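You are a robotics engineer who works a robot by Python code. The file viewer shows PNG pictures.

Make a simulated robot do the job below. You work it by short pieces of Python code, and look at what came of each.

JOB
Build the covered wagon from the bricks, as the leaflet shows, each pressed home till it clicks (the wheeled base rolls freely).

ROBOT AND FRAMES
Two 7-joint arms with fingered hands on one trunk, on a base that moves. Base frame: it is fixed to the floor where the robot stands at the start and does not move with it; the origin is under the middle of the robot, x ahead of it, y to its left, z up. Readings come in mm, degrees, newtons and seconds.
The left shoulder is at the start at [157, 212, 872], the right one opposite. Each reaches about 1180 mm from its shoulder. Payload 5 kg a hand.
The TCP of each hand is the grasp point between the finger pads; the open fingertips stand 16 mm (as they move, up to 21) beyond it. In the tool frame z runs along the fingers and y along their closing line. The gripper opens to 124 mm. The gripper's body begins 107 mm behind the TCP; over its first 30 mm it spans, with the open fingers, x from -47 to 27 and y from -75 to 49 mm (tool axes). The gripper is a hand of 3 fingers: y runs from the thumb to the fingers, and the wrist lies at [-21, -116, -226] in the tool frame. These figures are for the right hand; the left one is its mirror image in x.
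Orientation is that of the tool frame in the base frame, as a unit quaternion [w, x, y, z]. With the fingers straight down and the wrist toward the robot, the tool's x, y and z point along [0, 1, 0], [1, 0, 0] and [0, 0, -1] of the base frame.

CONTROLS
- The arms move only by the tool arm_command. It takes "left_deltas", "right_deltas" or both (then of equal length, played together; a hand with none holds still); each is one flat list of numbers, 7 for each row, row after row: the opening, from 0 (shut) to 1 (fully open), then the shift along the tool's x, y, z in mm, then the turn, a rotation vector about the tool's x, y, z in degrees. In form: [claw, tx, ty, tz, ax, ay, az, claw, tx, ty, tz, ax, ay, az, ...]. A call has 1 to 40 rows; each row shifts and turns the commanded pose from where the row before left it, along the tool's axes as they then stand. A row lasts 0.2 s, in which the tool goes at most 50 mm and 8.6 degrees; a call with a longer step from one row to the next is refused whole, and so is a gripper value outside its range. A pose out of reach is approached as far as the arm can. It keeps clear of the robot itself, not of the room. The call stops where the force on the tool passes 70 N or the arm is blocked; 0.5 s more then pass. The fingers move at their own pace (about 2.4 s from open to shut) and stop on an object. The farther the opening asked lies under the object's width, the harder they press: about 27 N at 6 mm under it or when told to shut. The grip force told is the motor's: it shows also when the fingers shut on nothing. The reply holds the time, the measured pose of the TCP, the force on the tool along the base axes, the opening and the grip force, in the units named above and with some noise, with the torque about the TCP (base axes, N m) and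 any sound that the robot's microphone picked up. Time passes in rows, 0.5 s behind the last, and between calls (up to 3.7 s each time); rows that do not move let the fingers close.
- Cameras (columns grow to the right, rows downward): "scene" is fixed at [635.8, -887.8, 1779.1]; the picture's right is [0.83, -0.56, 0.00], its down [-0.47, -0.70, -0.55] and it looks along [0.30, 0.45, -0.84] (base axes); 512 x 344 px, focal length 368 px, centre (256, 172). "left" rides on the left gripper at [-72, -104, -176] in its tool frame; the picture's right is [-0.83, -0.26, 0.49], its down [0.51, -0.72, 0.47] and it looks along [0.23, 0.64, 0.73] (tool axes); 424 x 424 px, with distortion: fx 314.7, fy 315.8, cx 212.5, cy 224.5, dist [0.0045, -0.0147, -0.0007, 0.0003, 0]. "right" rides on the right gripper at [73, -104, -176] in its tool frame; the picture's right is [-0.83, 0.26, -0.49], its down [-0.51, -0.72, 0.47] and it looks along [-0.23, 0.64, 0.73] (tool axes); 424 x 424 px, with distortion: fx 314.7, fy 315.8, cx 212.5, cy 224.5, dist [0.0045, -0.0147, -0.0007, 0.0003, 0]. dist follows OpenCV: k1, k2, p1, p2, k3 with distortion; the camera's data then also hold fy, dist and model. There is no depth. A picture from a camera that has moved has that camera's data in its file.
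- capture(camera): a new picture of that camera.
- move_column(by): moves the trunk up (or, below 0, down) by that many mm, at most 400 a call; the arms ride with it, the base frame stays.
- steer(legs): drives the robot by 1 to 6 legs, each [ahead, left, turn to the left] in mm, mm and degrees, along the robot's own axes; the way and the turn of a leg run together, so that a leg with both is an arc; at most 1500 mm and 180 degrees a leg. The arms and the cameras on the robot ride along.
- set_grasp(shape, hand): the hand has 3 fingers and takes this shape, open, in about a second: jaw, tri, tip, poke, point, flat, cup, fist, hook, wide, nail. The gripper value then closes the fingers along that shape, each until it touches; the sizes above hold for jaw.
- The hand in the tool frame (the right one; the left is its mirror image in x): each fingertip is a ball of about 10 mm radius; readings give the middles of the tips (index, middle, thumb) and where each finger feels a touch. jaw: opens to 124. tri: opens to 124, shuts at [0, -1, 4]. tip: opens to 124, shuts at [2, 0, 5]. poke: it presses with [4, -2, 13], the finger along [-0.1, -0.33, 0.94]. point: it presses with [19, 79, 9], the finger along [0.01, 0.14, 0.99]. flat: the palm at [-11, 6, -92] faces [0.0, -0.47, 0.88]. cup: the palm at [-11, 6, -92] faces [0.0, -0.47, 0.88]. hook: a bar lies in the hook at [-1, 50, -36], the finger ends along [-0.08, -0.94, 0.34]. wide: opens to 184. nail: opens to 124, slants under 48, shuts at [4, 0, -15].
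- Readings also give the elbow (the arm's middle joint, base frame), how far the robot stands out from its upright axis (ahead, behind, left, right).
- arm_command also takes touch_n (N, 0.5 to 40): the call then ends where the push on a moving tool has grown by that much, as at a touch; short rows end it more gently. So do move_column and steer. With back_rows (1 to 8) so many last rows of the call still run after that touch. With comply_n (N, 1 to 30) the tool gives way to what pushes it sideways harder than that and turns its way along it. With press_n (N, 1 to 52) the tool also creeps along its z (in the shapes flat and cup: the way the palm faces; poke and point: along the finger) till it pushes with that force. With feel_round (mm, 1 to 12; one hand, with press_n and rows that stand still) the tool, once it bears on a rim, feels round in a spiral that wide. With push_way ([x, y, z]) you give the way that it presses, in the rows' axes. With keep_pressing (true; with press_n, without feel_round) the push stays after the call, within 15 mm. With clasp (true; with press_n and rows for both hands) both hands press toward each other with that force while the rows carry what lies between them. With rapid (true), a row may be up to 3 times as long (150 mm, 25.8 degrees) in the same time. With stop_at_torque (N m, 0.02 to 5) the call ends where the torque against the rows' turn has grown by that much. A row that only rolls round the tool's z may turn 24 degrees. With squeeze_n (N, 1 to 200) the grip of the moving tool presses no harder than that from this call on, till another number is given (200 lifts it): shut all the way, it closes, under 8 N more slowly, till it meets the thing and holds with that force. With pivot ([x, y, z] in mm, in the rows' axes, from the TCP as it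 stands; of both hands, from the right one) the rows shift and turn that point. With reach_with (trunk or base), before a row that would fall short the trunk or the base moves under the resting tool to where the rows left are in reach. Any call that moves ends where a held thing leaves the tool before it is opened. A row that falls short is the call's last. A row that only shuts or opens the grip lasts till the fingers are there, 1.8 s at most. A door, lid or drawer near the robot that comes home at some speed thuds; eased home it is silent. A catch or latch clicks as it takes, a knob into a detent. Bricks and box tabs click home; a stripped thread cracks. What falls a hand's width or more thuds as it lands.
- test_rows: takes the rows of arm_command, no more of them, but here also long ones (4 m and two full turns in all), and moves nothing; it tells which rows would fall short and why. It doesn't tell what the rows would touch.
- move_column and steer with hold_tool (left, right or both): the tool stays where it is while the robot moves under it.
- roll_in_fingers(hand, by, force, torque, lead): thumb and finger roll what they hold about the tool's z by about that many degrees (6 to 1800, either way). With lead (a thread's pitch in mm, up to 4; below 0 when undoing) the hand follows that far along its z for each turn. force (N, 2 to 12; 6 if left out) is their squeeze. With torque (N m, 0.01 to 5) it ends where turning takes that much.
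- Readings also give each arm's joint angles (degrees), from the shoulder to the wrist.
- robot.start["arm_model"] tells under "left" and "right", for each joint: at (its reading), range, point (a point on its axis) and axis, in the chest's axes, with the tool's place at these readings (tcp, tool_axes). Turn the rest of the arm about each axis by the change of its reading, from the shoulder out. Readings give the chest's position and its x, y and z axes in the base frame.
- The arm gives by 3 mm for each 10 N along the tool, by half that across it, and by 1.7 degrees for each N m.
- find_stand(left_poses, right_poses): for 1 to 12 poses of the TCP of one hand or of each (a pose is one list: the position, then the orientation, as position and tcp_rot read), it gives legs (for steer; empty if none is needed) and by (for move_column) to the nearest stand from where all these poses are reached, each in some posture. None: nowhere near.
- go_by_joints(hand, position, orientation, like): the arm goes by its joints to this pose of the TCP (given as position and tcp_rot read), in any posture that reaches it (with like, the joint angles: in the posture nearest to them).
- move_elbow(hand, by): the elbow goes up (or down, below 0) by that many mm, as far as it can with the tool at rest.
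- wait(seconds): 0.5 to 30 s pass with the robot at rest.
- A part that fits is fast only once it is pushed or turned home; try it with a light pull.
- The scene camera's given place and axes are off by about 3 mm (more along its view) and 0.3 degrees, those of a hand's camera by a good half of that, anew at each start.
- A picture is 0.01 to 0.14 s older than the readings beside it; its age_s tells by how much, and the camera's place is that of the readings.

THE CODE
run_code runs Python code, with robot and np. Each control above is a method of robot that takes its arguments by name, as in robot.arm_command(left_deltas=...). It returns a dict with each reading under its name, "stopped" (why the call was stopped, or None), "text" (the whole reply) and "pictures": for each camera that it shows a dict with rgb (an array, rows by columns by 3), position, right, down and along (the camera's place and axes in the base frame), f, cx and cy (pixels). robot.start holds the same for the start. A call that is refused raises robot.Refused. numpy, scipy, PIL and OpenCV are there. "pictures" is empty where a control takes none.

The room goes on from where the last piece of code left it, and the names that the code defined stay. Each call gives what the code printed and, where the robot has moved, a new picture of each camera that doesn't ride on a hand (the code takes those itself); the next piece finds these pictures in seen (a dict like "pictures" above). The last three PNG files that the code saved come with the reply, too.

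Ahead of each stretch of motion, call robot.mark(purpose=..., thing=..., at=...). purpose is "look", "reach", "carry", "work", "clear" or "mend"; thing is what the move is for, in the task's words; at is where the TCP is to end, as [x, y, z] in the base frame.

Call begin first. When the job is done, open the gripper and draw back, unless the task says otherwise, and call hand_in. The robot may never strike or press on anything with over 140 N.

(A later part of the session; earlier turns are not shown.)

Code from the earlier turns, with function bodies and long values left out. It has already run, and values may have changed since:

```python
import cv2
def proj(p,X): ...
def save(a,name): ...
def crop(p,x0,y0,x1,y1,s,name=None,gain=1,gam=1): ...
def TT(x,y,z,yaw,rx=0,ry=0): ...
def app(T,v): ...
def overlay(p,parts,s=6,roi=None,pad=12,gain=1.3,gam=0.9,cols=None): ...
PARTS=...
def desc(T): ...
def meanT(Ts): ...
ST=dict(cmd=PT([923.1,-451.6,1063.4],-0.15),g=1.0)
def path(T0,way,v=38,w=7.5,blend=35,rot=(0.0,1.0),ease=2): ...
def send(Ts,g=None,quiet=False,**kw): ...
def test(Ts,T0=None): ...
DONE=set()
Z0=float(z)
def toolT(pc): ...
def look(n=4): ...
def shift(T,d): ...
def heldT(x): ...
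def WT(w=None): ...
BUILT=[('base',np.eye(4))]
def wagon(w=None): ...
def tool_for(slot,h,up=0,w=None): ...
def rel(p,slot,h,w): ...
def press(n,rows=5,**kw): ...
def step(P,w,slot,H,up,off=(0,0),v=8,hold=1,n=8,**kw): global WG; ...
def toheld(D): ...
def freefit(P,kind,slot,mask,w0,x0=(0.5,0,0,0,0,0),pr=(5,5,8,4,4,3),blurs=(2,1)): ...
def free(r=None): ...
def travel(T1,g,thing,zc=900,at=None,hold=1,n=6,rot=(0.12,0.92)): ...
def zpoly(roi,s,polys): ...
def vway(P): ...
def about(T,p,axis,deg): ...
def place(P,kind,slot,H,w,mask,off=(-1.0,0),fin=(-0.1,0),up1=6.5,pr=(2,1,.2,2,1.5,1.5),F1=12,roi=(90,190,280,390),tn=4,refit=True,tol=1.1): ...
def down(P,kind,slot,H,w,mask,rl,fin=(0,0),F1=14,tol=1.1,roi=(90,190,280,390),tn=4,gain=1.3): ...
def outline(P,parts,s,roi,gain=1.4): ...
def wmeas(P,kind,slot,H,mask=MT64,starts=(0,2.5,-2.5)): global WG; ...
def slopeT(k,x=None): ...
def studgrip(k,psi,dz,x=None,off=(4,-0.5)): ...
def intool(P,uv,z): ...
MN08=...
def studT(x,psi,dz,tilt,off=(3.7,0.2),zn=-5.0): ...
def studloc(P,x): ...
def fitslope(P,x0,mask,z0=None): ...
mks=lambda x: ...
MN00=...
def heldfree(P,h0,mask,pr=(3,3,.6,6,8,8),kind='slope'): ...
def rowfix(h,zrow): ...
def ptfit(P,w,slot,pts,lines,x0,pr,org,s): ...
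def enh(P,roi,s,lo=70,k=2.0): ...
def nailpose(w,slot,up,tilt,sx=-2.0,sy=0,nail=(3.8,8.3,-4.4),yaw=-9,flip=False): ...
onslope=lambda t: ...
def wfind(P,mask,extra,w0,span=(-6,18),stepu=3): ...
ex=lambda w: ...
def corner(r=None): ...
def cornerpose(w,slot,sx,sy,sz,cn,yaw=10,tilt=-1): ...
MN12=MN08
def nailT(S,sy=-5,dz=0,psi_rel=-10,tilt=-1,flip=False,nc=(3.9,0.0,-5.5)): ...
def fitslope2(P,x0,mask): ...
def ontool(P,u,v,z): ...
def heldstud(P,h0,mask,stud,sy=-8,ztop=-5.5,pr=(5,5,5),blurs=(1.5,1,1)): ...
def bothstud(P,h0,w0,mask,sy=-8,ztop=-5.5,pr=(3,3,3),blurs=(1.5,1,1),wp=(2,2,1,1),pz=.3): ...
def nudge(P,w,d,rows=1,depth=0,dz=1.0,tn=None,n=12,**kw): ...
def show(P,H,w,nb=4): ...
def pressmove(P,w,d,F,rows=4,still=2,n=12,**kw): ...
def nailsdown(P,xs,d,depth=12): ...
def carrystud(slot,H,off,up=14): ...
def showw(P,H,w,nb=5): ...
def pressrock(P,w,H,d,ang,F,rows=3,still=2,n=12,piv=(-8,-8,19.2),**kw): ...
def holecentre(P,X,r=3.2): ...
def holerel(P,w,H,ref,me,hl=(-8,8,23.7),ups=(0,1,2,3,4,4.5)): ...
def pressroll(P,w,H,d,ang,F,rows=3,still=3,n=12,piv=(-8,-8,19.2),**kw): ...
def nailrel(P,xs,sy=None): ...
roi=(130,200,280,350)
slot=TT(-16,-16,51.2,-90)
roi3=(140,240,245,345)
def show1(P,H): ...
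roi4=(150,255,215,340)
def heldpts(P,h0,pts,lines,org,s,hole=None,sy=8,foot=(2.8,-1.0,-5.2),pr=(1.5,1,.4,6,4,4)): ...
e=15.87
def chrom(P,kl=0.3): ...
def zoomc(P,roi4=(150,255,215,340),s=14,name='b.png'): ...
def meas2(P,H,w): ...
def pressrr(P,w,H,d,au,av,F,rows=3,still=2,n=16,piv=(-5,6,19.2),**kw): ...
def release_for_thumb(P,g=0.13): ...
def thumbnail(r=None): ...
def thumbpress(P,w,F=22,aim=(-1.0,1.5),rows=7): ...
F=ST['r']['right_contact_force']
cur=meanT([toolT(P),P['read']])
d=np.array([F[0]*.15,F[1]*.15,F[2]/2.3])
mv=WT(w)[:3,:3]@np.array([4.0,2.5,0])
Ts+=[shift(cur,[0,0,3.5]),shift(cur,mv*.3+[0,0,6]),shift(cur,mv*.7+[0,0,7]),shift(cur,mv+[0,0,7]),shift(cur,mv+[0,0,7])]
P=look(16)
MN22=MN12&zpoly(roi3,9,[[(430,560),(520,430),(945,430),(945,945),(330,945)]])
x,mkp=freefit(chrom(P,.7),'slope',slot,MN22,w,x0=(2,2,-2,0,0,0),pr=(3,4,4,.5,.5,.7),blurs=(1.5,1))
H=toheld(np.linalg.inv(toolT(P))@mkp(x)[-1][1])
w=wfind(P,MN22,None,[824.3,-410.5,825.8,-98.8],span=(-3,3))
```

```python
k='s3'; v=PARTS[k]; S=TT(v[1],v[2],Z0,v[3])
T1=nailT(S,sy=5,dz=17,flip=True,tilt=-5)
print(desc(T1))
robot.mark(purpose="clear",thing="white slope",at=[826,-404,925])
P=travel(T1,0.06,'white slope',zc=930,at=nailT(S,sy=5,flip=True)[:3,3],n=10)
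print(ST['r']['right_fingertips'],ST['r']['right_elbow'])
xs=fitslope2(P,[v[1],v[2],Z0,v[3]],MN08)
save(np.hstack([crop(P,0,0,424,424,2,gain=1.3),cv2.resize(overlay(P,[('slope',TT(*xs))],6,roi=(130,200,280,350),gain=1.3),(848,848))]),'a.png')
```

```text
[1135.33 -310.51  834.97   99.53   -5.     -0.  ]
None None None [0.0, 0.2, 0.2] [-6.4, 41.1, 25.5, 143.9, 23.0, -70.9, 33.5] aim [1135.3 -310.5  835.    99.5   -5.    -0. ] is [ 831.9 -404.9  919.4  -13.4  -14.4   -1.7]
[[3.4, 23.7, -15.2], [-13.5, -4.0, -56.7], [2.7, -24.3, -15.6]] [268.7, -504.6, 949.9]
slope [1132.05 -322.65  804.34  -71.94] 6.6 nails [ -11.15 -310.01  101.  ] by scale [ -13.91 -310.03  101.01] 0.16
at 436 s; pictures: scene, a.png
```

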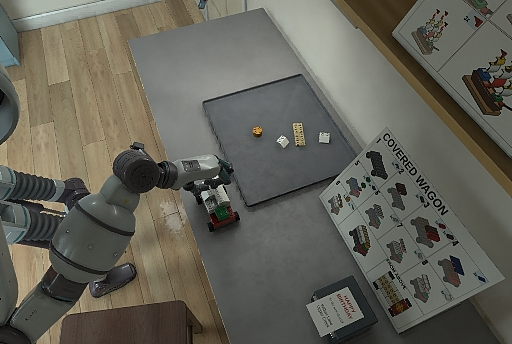

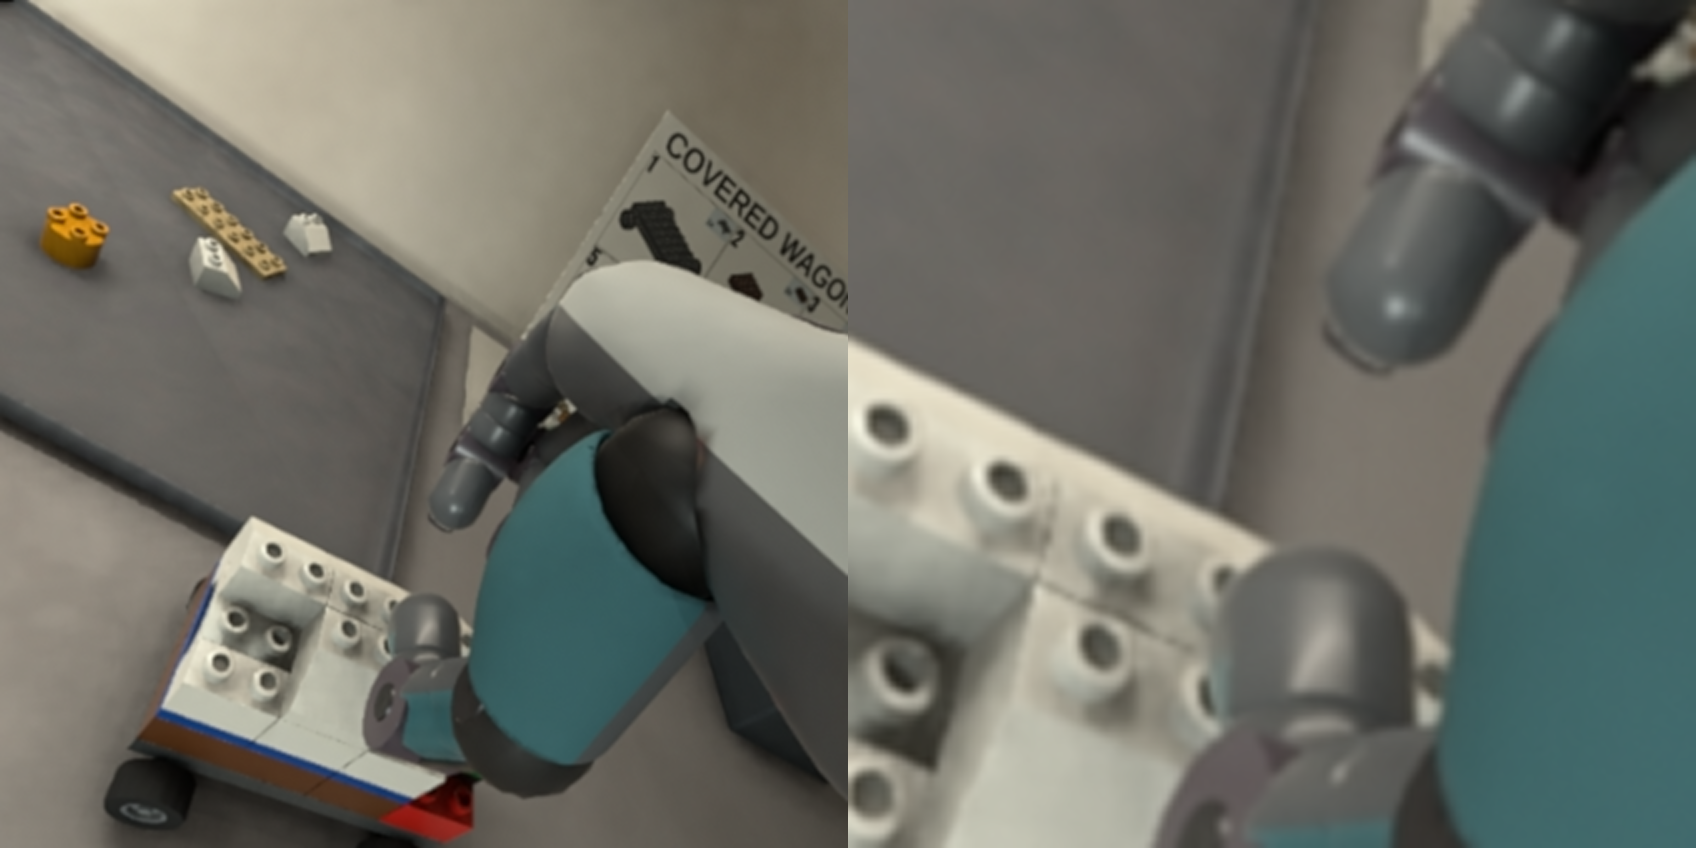

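```python
print(ST['r']['text']); print(ST['g'])
```

```text
clock: 436.2
left_position: [1185.2, 133.8, 1072.5]
left_tcp_rot: [0.0, 0.708, 0.706, 0.0]
left_contact_force: [-0.3, 0.5, -0.6]
left_ft_torque: [-0.02, 0.01, -0.01]
left_grip_width: 123.9
left_finger_force: 0.0
left_shape: jaw
left_fingertips: [[-8.8, 70.9, 4.4], [16.2, 71.4, 4.8], [0.3, -72.4, 2.2]]
left_joint angles: [99.6, 36.5, -66.7, 98.7, 49.2, -85.1, 55.3]
left_elbow: [815.5, 501.9, 1183.6]
right_position: [832.1, -404.4, 919.2]
right_tcp_rot: [0.107, 0.78, 0.613, 0.066]
right_contact_force: [0.0, 0.2, 0.2]
right_ft_torque: [-0.05, 0.02, 0.04]
right_grip_width: 28.0
right_finger_force: 0.1
right_shape: nail
right_fingertips: [[3.4, 23.7, -15.2], [-13.5, -4.0, -56.7], [2.7, -24.3, -15.6]]
right_joint angles: [-6.4, 41.1, 25.5, 143.9, 23.0, -70.9, 33.5]
right_elbow: [268.7, -504.6, 949.9]
right hand out of reach, approached as far as the arm can: row 2 (row 2: joint 4 at its end (1 is at the shoulder); short by 11.0 mm and 0.0 degrees)
right joints allow a turn about the tool's z of: [0.0, -300.0]
trunk travel left (down, up): [-464.0, 100.0]
robot x, y, heading: [354.3, 29.0, -0.2]
stands out: [924.0, 260.0, 561.0, 632.0]
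chest position: [404.3, 31.5, 1280.3]
chest axes: [[0.9118, -0.0012, -0.4107], [0.0013, 1.0, 0.0], [0.4107, -0.0005, 0.9118]]
0.06
at 436 s; pictures: none, as the robot has not moved
```

```python
ST['cmd']=meanT([toolT(P),P['read']]); ST['g']=0.22
p0=ST['cmd'][:3,3]; p1=T1[:3,3]
robot.mark(purpose="reach",thing="white slope",at=nailT(S,sy=5,flip=True)[:3,3].round().tolist())
Ts=path(ST['cmd'],[[p0[0]+90,p0[1]+25,922],[p1[0],p1[1],875],T1],blend=25,rot=(0.03,0.92))
t=test(Ts); print(t[:100]); assert t.startswith('every row')
r=send(Ts+[Ts[-1]],g=0.06); P=look(10); print(desc(T1),desc(toolT(P)))
xs=fitslope2(P,[v[1],v[2],Z0,v[3]],MN08)
save(np.hstack([crop(P,0,0,424,424,2,gain=1.3),cv2.resize(overlay(P,[('slope',TT(*xs))],6,roi=(130,200,280,350),gain=1.3),(848,848))]),'a.png')
```

```text
every row is in reach
right fingertips at the last pose, as now bent (base frame): [[1128.0, -286.0,
440.5 | [1134.8, -307.5, 833.6] | [-0.2, -0.2, -0.9] | [-0.01, 0.01, -0.01] | 7.4 | 0.1 | [[5.9, 14.3, -14.1], [-11.8, -3.3, -56.3], [2.3, -14.8, -16.3]] | [73.3, 37.2, -35.3, 60.1, 92.0, -96.4, -90.4] stopped: None {"right joints allow a turn about the tool's z of": [180.0, -90.0]}
[1135.33 -310.51  834.97   99.53   -5.     -0.  ] [1135.58 -308.36  834.04  100.02   -5.17    0.09]
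slope [1130.97 -320.73  804.47  -71.77] 4.8 nails [-2.18  4.3  15.83] by scale [-1.79  4.01 16.66] 0.33
at 441 s; pictures: scene, a.png
```

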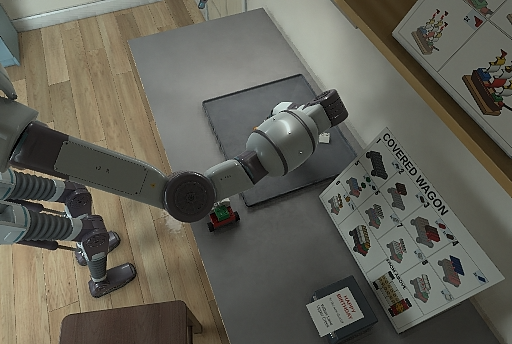

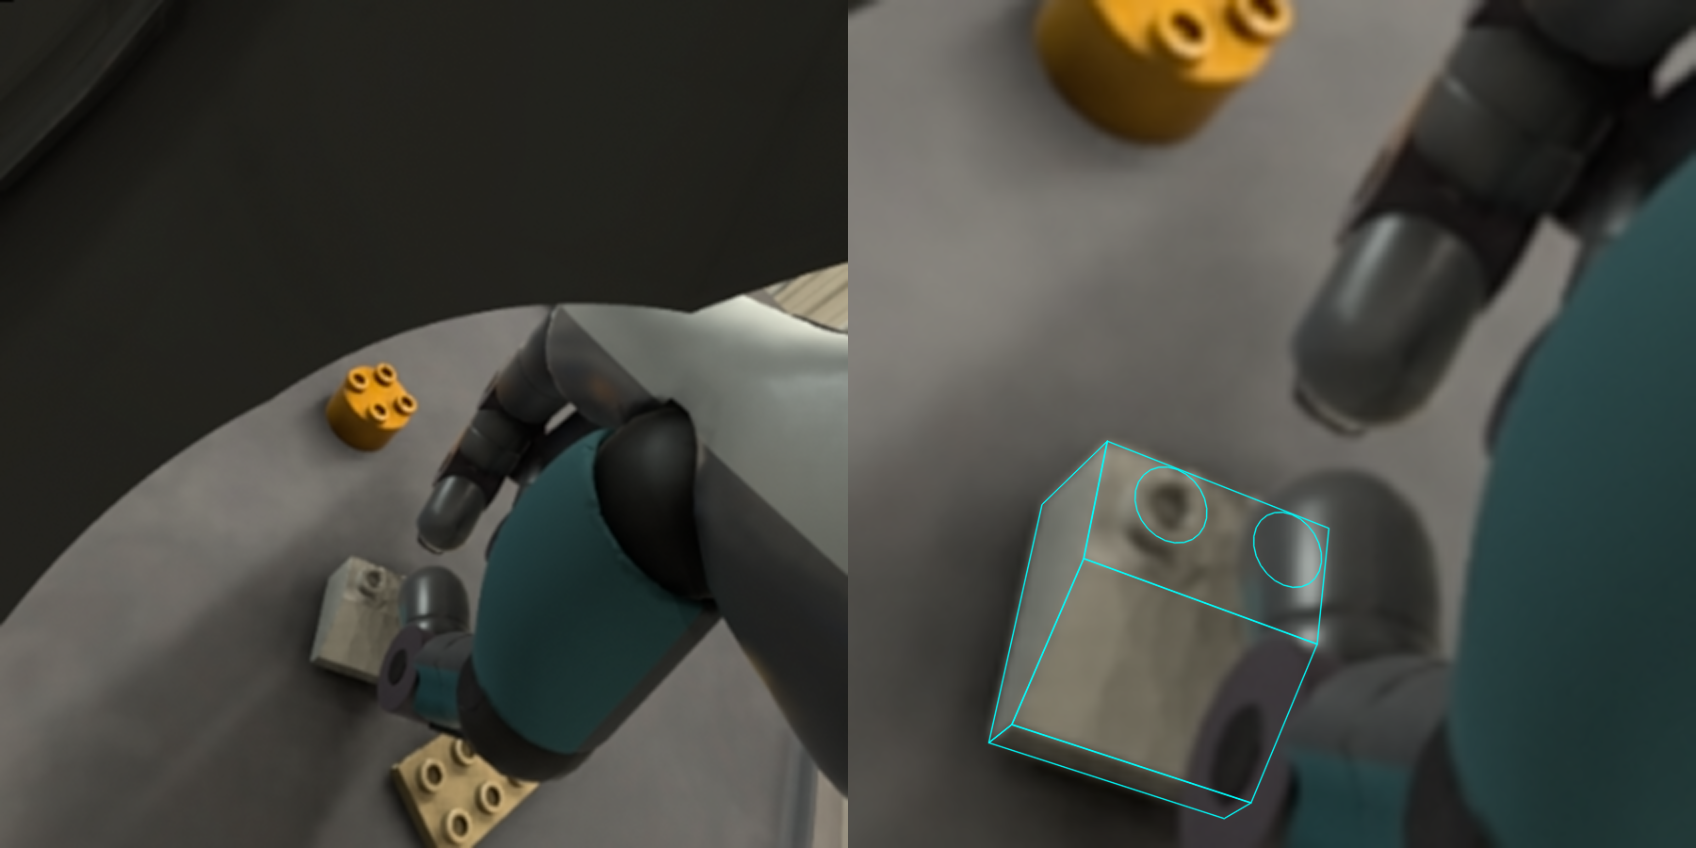

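```python
ST['cmd']=toolT(P); T1=nailT(TT(*xs)@TT(-0.7,0,0,0),sy=5.6,dz=9.0,tilt=-5.0,flip=True,nc=(3.9,-0.2,-5.5))
Ts=path(ST['cmd'],[T1],v=5,w=3,ease=1); r=send(Ts+[Ts[-1]]); P=look(10)
print(desc(T1),desc(toolT(P)))
xs=fitslope2(P,xs,MN08)
save(np.hstack([crop(P,*roi,6,gain=1.6),overlay(P,[('slope',TT(*xs))],6,roi=roi,gain=1.6)]),'a.png')
```

```text
441.5 | [1137.3, -309.4, 826.2] | [0.1, 0.0, 0.3] | [-0.04, 0.02, 0.0] | 7.4 | 0.1 | [[5.9, 14.3, -14.1], [-11.8, -3.3, -56.3], [2.3, -14.8, -16.3]] | [72.9, 37.0, -35.0, 59.5, 91.6, -95.0, -89.5] stopped: None {"right joints allow a turn about the tool's z of": [180.0, -90.0]}
[1137.33 -309.49  827.21   98.23   -5.      0.  ] [1137.41 -310.4   826.94   98.11   -5.08    0.17]
slope [1129.93 -321.42  804.62  -71.69] 4.7 nails [-0.13  6.61  8.59] by scale [0.13 6.47 8.9 ] 0.38
at 442 s; pictures: scene, a.png
```

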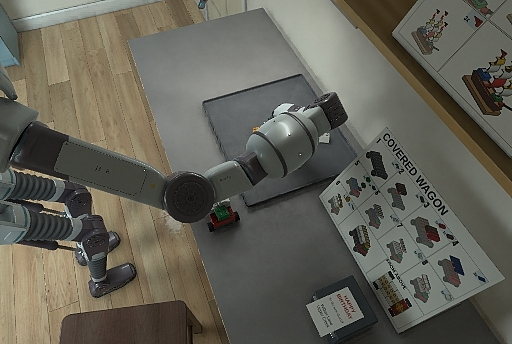

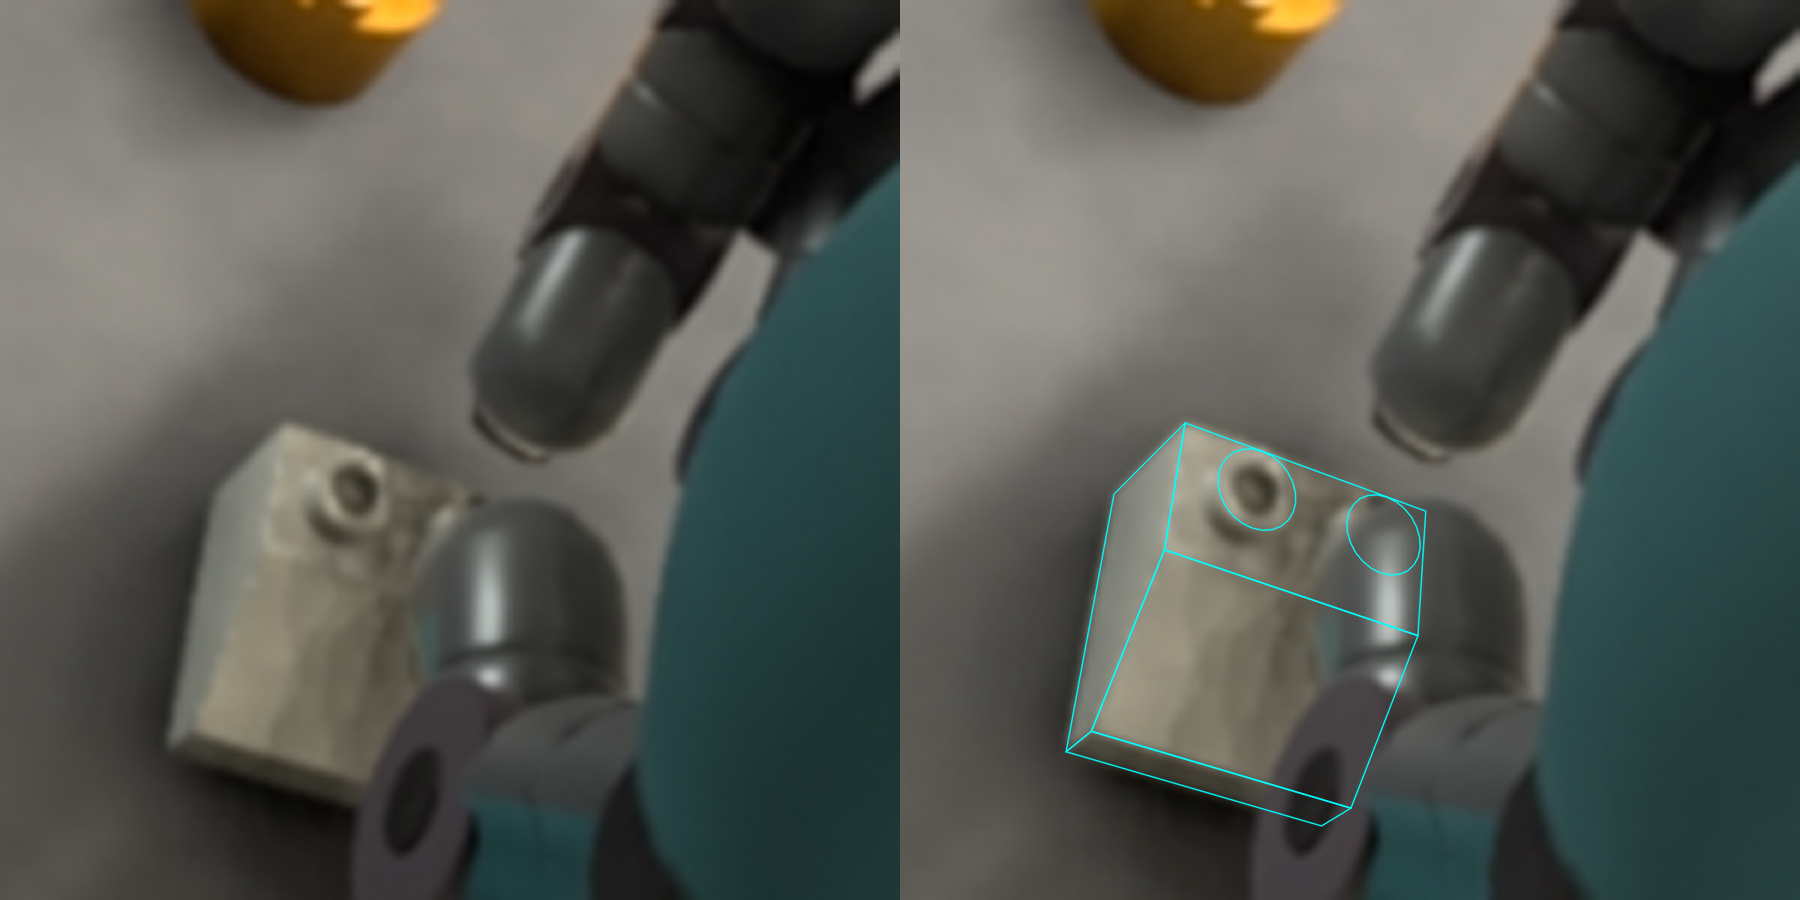

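```python
P=nailsdown(P,xs,(-0.3,-0.2),12)
xs=fitslope2(P,xs,MN08); q=nailrel(P,xs)
if abs(q[0])<1.6 and 4.3<q[1]<8.5 and q[2]<2.6:
    ST['g']=0; r=press(3,5,squeeze_n=11); P=look(8); xs=fitslope2(P,xs,MN00)
save(np.hstack([crop(P,*roi,6,gain=1.6),overlay(P,[('slope',TT(*xs))],6,roi=roi,gain=1.6)]),'a.png')
```

```text
443.7 | [1137.6, -308.3, 818.7] | [-0.1, 0.0, -0.3] | [0.02, 0.0, 0.02] | 8.1 | 0.0 | [[5.9, 14.3, -14.1], [-11.8, -3.3, -56.3], [3.0, -15.3, -17.0]] | [72.5, 36.8, -35.0, 59.2, 91.3, -94.7, -90.1] stopped: stopped in row 8 (right hand): the force on the tool changed by as much as was asked; the commanded pose now lies on the row's line, as far along as the tool got {"right joints allow a turn about the tool's z of": [180.0, -90.0], 'stopped in row 8 (right hand)': "the force on the tool changed by as much as was asked; the commanded pose now lies on the row's line, as far along as the tool got"}
slope [1129.5  -320.39  804.83  -71.6 ] 5.9 nails [-0.86  6.15  1.3 ] by scale [-0.87  6.12  1.34] 0.45
446.0 | [1137.5, -308.0, 818.6] | [1.4, -0.7, 3.3] | [0.01, 0.03, 0.0] | 3.4 | 11.3 | [[6.3, 11.1, -14.1], [-11.6, -3.2, -71.2], [3.4, -12.7, -17.0]] | [72.5, 36.7, -35.0, 59.1, 91.3, -94.7, -90.1] stopped: None {'left_mean force': [-0.12, -0.21, -0.06], 'right_mean force': [0.4, -0.04, 2.93], 'right_touch': [[4.6, 3.6, -5.3], None, [2.9, -6.3, -6.8]], "right joints allow a turn about the tool's z of": [180.0, -90.0]}
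slope [1129.22 -319.38  804.83  -70.5 ] 5.7 nails [-0.05  6.23  1.2 ] by scale [-0.13  6.35  0.94] 0.4
at 446 s; pictures: scene, a.png
```

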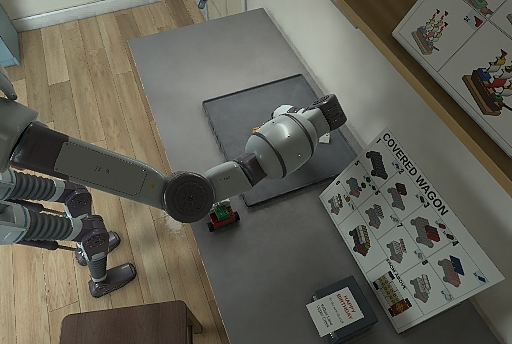

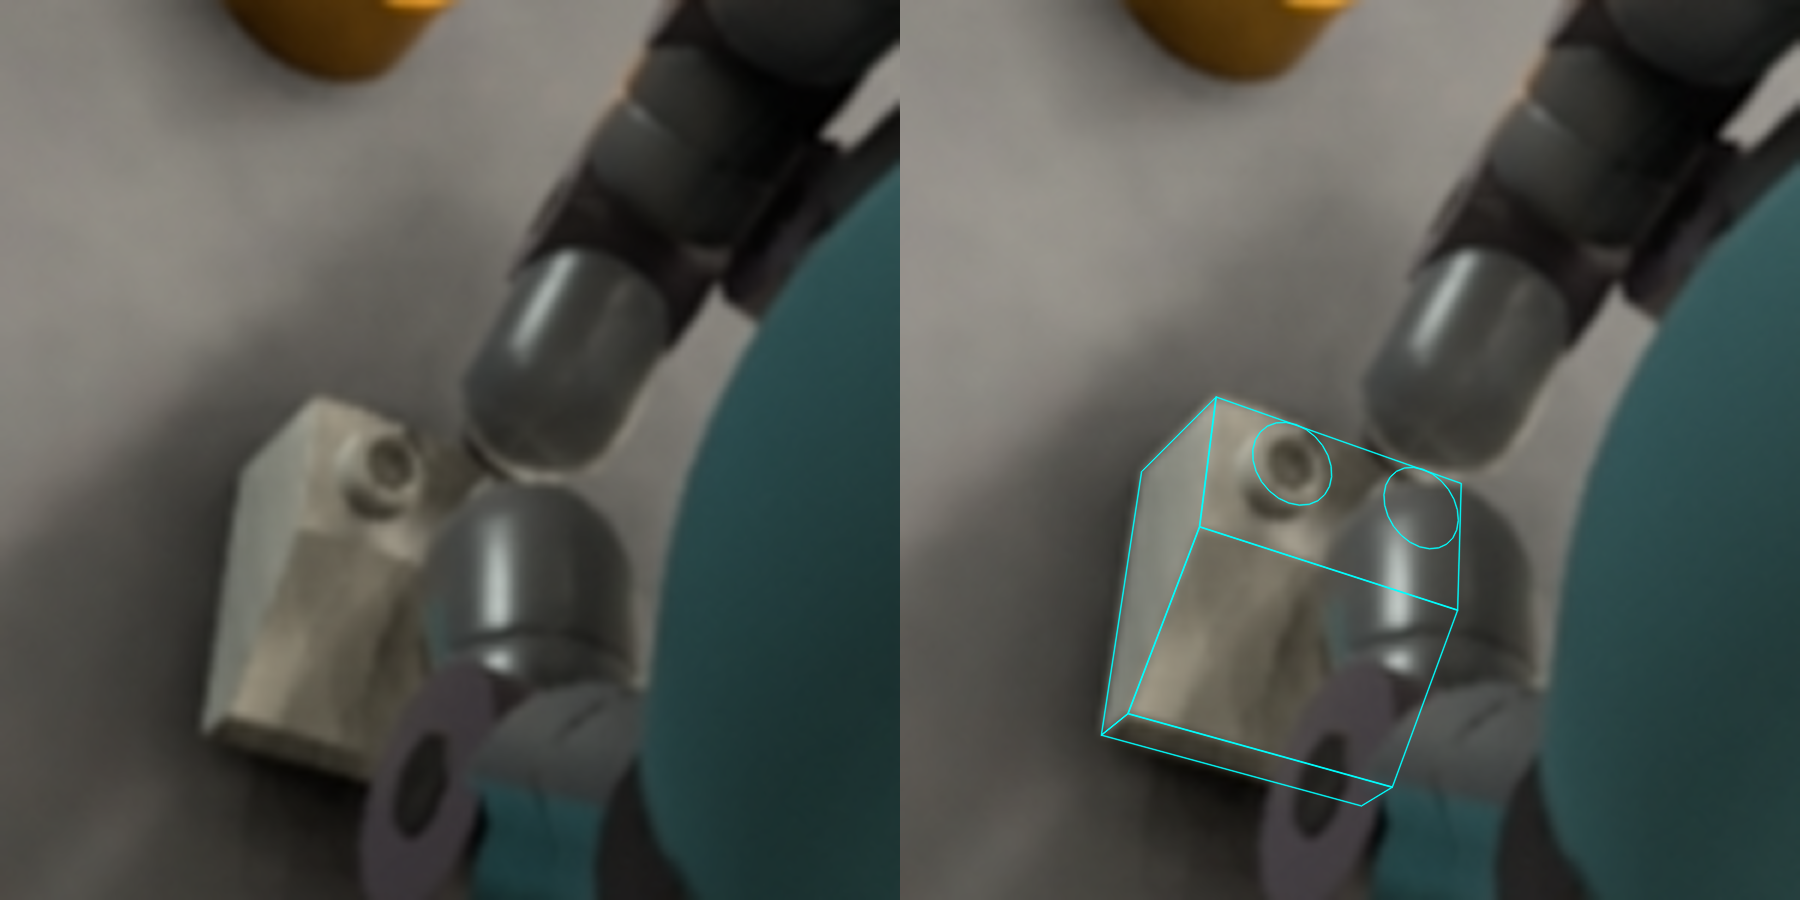

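```python
tc=ST['r']['right_touch']; assert tc[0] is not None and tc[2] is not None
slot=TT(16,-16,51.2,-90)
H=toheld(np.linalg.inv(toolT(P))@TT(*xs)); print(H.round(2))
robot.mark(purpose="carry",thing="white slope",at=tool_for(slot,H)[:3,3].round().tolist())
ST['cmd']=meanT([toolT(P),P['read']])
def liftcarry(slot,H,stop=(75,12)):
    c=ST['cmd']; Tm=shift(tool_for(slot,H,38),[stop[0],stop[1],0]); pre=[shift(c,[0,0,3]),shift(c,[0,0,10])]
    p0=c[:3,3]; Ts=pre+path(pre[-1],[[p0[0],p0[1],p0[2]+62],Tm],blend=25,rot=(0.08,0.95),v=30,w=7,ease=1)
    t=test(Ts); assert t.startswith('every row'),t
    r=send(Ts+[Ts[-1]]); P=look(12); print(len(Ts),desc(Tm),desc(toolT(P))); assert 'out of reach' not in r['text']; return P
P=liftcarry(slot,H)
tc=ST['r']['right_touch']; mid=(np.array(tc[0])+np.array(tc[2]))/2
H=heldstud(P,H,MN00,mid[:2],sy=8,ztop=-5.1)
save(np.hstack([crop(P,*roi,6,gain=1.4),overlay(P,[('slope',toolT(P)@heldT(H))],6,roi=roi,gain=1.4)]),'a.png')
```

```text
[   8.34  -11.11   14.02 -168.56   -0.79   -5.08]
451.2 | [887.4, -423.3, 929.2] | [-0.1, 0.0, 0.4] | [-0.03, 0.0, 0.02] | 2.0 | 5.2 | [[6.3, 11.1, -14.1], [-12.3, -2.7, -69.8], [2.8, -12.6, -16.0]] | [1.9, 63.0, 16.3, 135.4, 32.7, -76.3, 54.5] stopped: None {'right_touch': [[3.0, 3.9, -6.6], None, [3.6, -6.1, -6.9]], "right joints allow a turn about the tool's z of": [50.0, -240.0]}
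22 [ 886.94 -423.1   929.9   -20.17   -5.13    0.23] [ 888.09 -422.61  929.28  -20.11   -5.18    0.14]
stud foot [ 3.08 -0.79 -4.93] held [   9.48  -11.99   13.25 -168.54   -1.5    -5.24] [0.07 0.11 0.21 0.26 0.26 0.43] 7.7
at 451 s; pictures: scene, a.png
```

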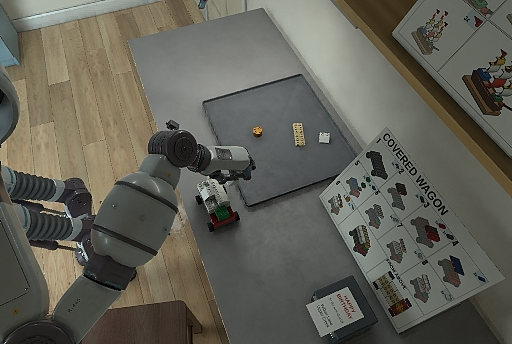

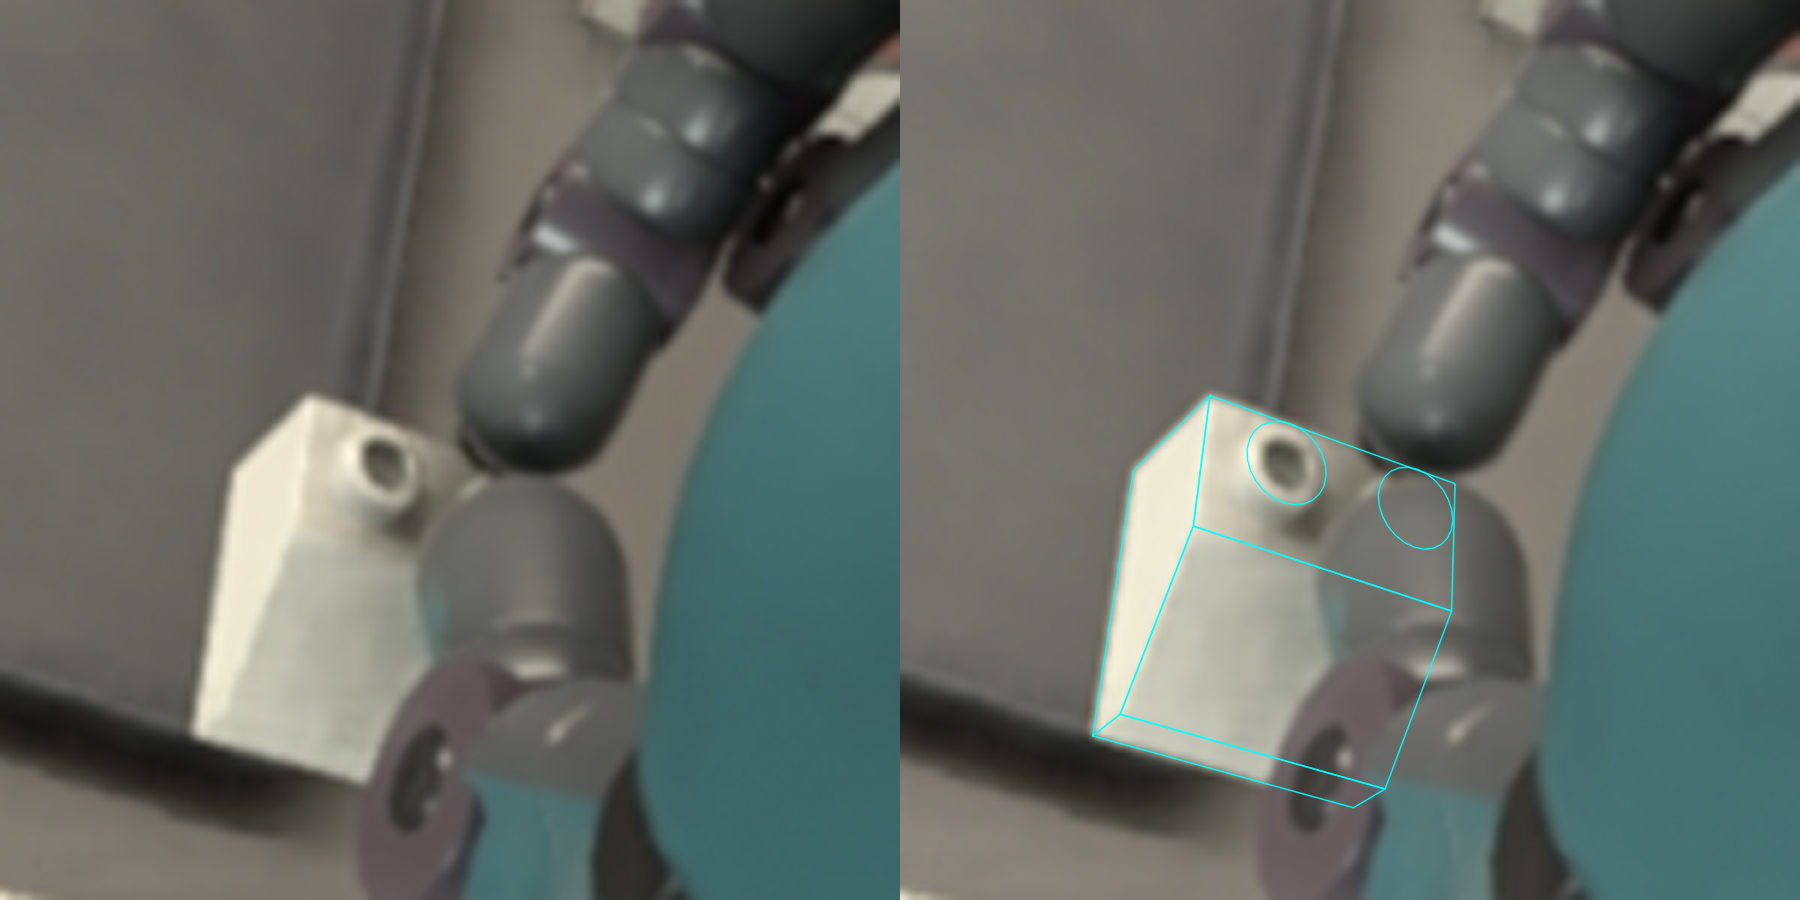

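```python
Pref=P; Href=H.copy()
def tohover(slot,H,off,up=14):
    T1=tool_for(TT(off[0],off[1],0,0)@slot,H,up); p1=T1[:3,3]
    Ts=path(ST['cmd'],[[p1[0],p1[1],p1[2]+23],T1],blend=14,v=20,w=4,ease=2)
    t=test(Ts); assert t.startswith('every row'),t
    r=send(Ts+[Ts[-1]]); P=look(20); print(len(Ts),desc(T1),desc(toolT(P)),[l for l in r['text'].split('\n') if 'out of reach' in l]); return P
P=tohover(slot,H,(4.5,-4.5))
w,rl=wmeas(P,'slope',slot,H,MN00)
cref,_=holecentre(Pref,app(toolT(Pref)@heldT(H),np.array([-8,-8,23.7]))); c,_=holecentre(P,app(toolT(P)@heldT(H),np.array([-8,-8,23.7]))); print('stud moved in picture',(c-cref).round(2))
show1(P,H); zoomc(P)
```

```text
453.3 | [808.6, -441.4, 903.8] | [-0.4, 0.5, 0.4] | [-0.02, -0.02, 0.01] | 1.2 | 4.5 | [[6.3, 11.1, -14.1], [-12.4, -2.6, -71.5], [2.9, -12.2, -16.4]] | [-15.4, 52.0, 30.6, 140.8, 29.9, -72.3, 46.4] stopped: None {'right_touch': [[3.3, 4.0, -5.8], None, [3.4, -5.7, -6.6]], "right joints allow a turn about the tool's z of": [50.0, -250.0]}
7 [ 807.28 -440.09  905.37  -20.16   -5.43   -0.43] [ 807.84 -441.37  903.01  -20.05   -5.6    -0.37] []
wagon [ 822.69 -411.27  825.91  -98.77] [9.8, 9.9, 10.0] rel [ 4.72 -2.68 11.48  0.18  0.02  0.17]
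stud moved in picture [-0.73 -0.45]
at 453 s; pictures: scene, a.png, b.png
```

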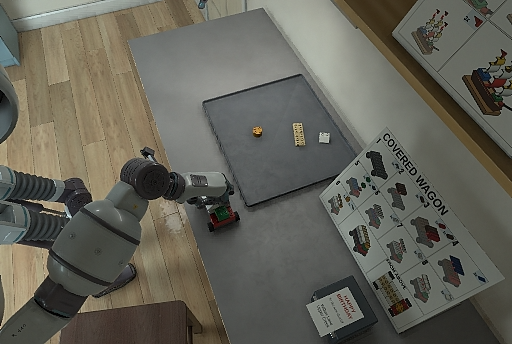

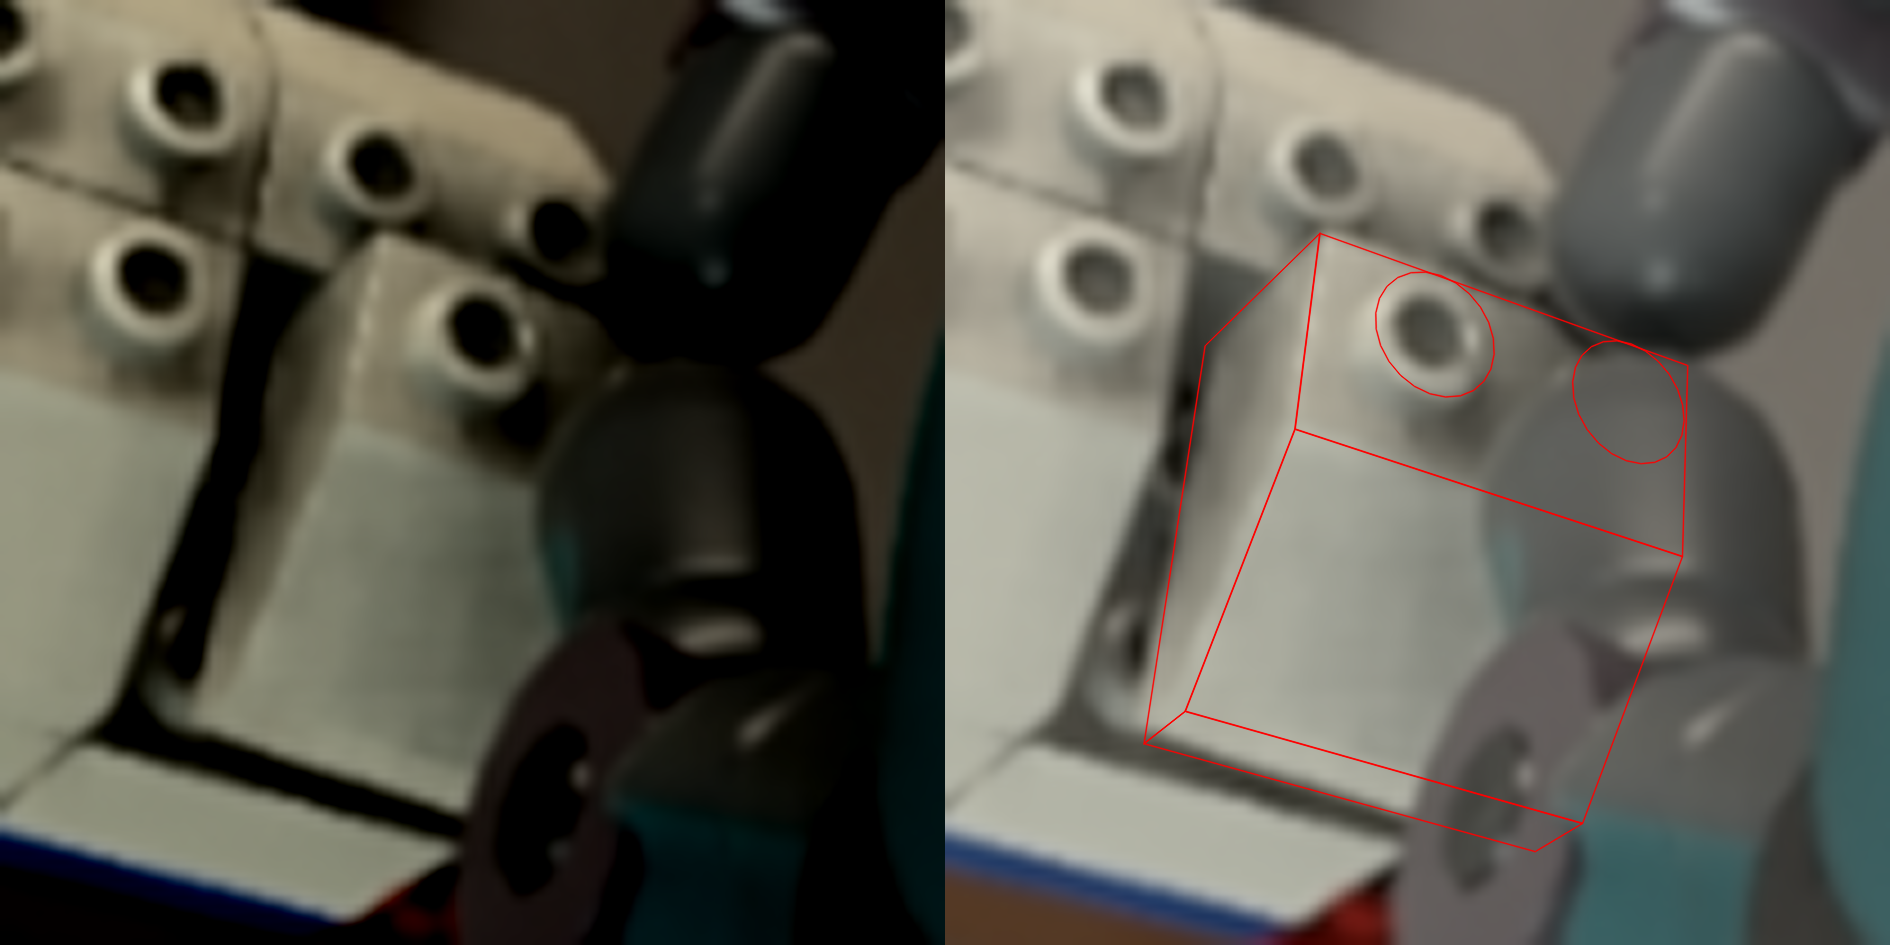

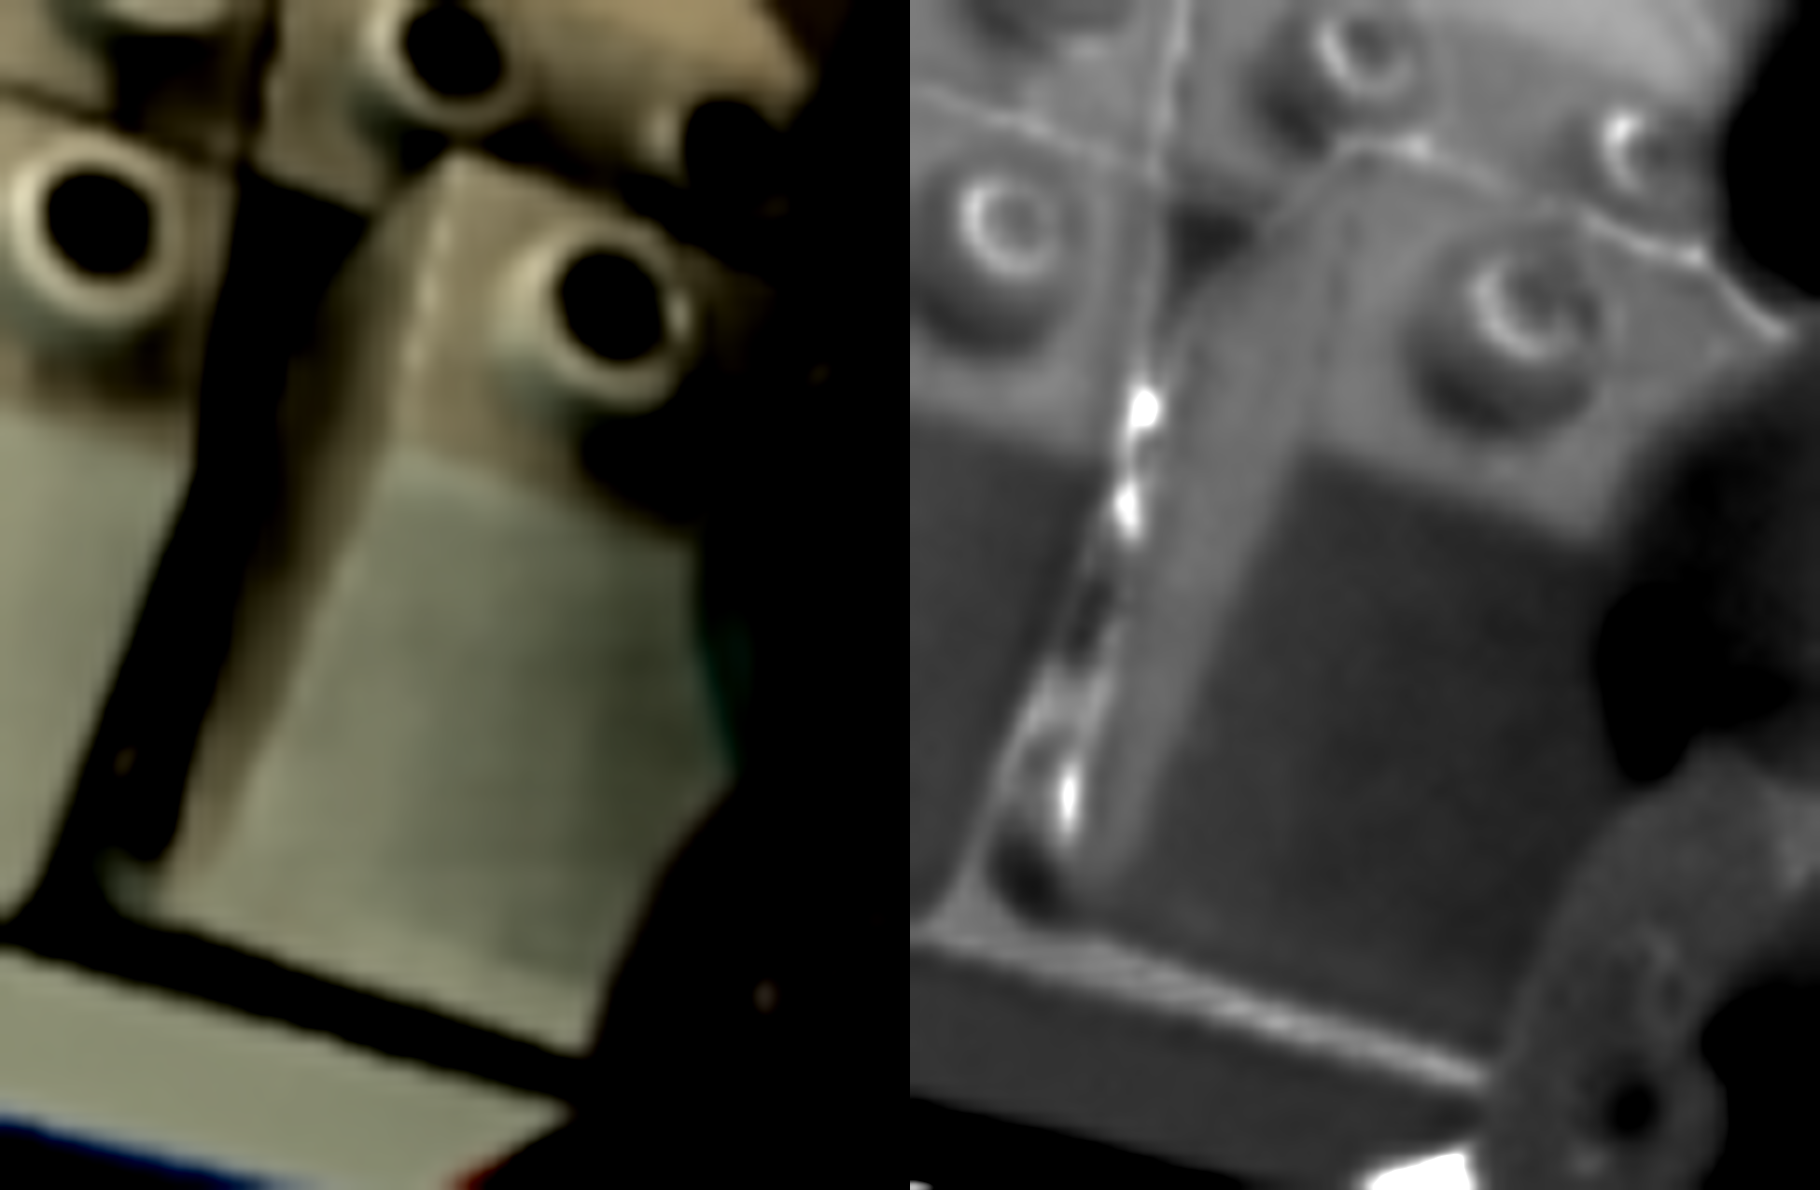

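```python
bias=cref-proj(Pref,app(toolT(Pref)@heldT(Href),np.array([[-8,-8,23.7]])))[0]; print('hole bias',bias.round(2))
pts=[((0,-e,19.2),(393,447)),((-e,-e,19.2),(457,148)),((e,-e,6.7),(205,868))]
lines=[((0,-e,19.2),(0,e,19.2),(690,550)),((e,-e,0),(e,e,0),(580,1056)),((e,-e,0),(e,e,0),(200,935))]
H=heldpts(P,Href,pts,lines,roi4[:2],14,hole=c-[-0.1,0.4],foot=(3.1,-0.8,-5.0),pr=(.7,.7,.3,4,1.2,1.2))
h1,_=bothstud(chrom(P,.7),H,w,MN00,sy=8,ztop=-5.0,pr=(2,1,1))
print(rel(P,slot,H,w))
robot.mark(purpose="work",thing="white slope",at=tool_for(slot,H,0,w)[:3,3].round().tolist())
P=step(P,w,slot,H,8.0,off=(1.9,-1.4),v=2.5,n=20)
w,rl=wmeas(P,'slope',slot,H,MN00)
c2,_=holecentre(P,app(toolT(P)@heldT(H),np.array([-8,-8,23.7]))); print('stud moved in picture',(c2-c).round(2))
show1(P,H)
```

```text
hole bias [0.15 0.34]
foot [ 3.04 -0.92 -4.87] held [   9.66  -11.35   13.68 -171.07   -0.48   -3.86] sd [0.23 0.21 0.29 0.69 1.04 0.75] res [-0.2 -0.9 -1.2 -1.5  0.4  0.7  1.   0.1 -0.1 -0.6 -0.4]
wagon [ 822.44 -411.25  826.16  -98.79] foot [ 2.96 -1.09 -4.85] held [   9.26  -11.55   13.79 -172.16    0.98   -4.53] [0.14 0.2  0.26 0.52 0.51 0.54] 16.3 
   rel [ 5.02 -1.98 10.74  0.9  -2.14 -3.52]
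[ 4.68 -1.98 11.12  1.59 -0.79 -2.38]
454.6 | [810.0, -436.6, 898.7] | [0.1, 0.1, 0.4] | [-0.01, 0.0, 0.01] | 0.9 | 5.2 | [[6.3, 11.1, -14.1], [-12.4, -2.6, -71.5], [2.9, -13.3, -15.7]] | [-15.5, 53.2, 30.7, 139.9, 33.1, -71.5, 44.6] stopped: None {'right_touch': [[2.4, 4.6, -6.3], None, [3.9, -5.9, -6.4]], "right joints allow a turn about the tool's z of": [50.0, -240.0]}
wagon [ 823.17 -410.98  826.79  -98.79] [10.1, 10.1, 10.1] rel [ 0.71 -2.16  8.16  0.07 -0.07 -0.08]
stud moved in picture [-0.12  1.48]
at 455 s; pictures: scene, a.png
```

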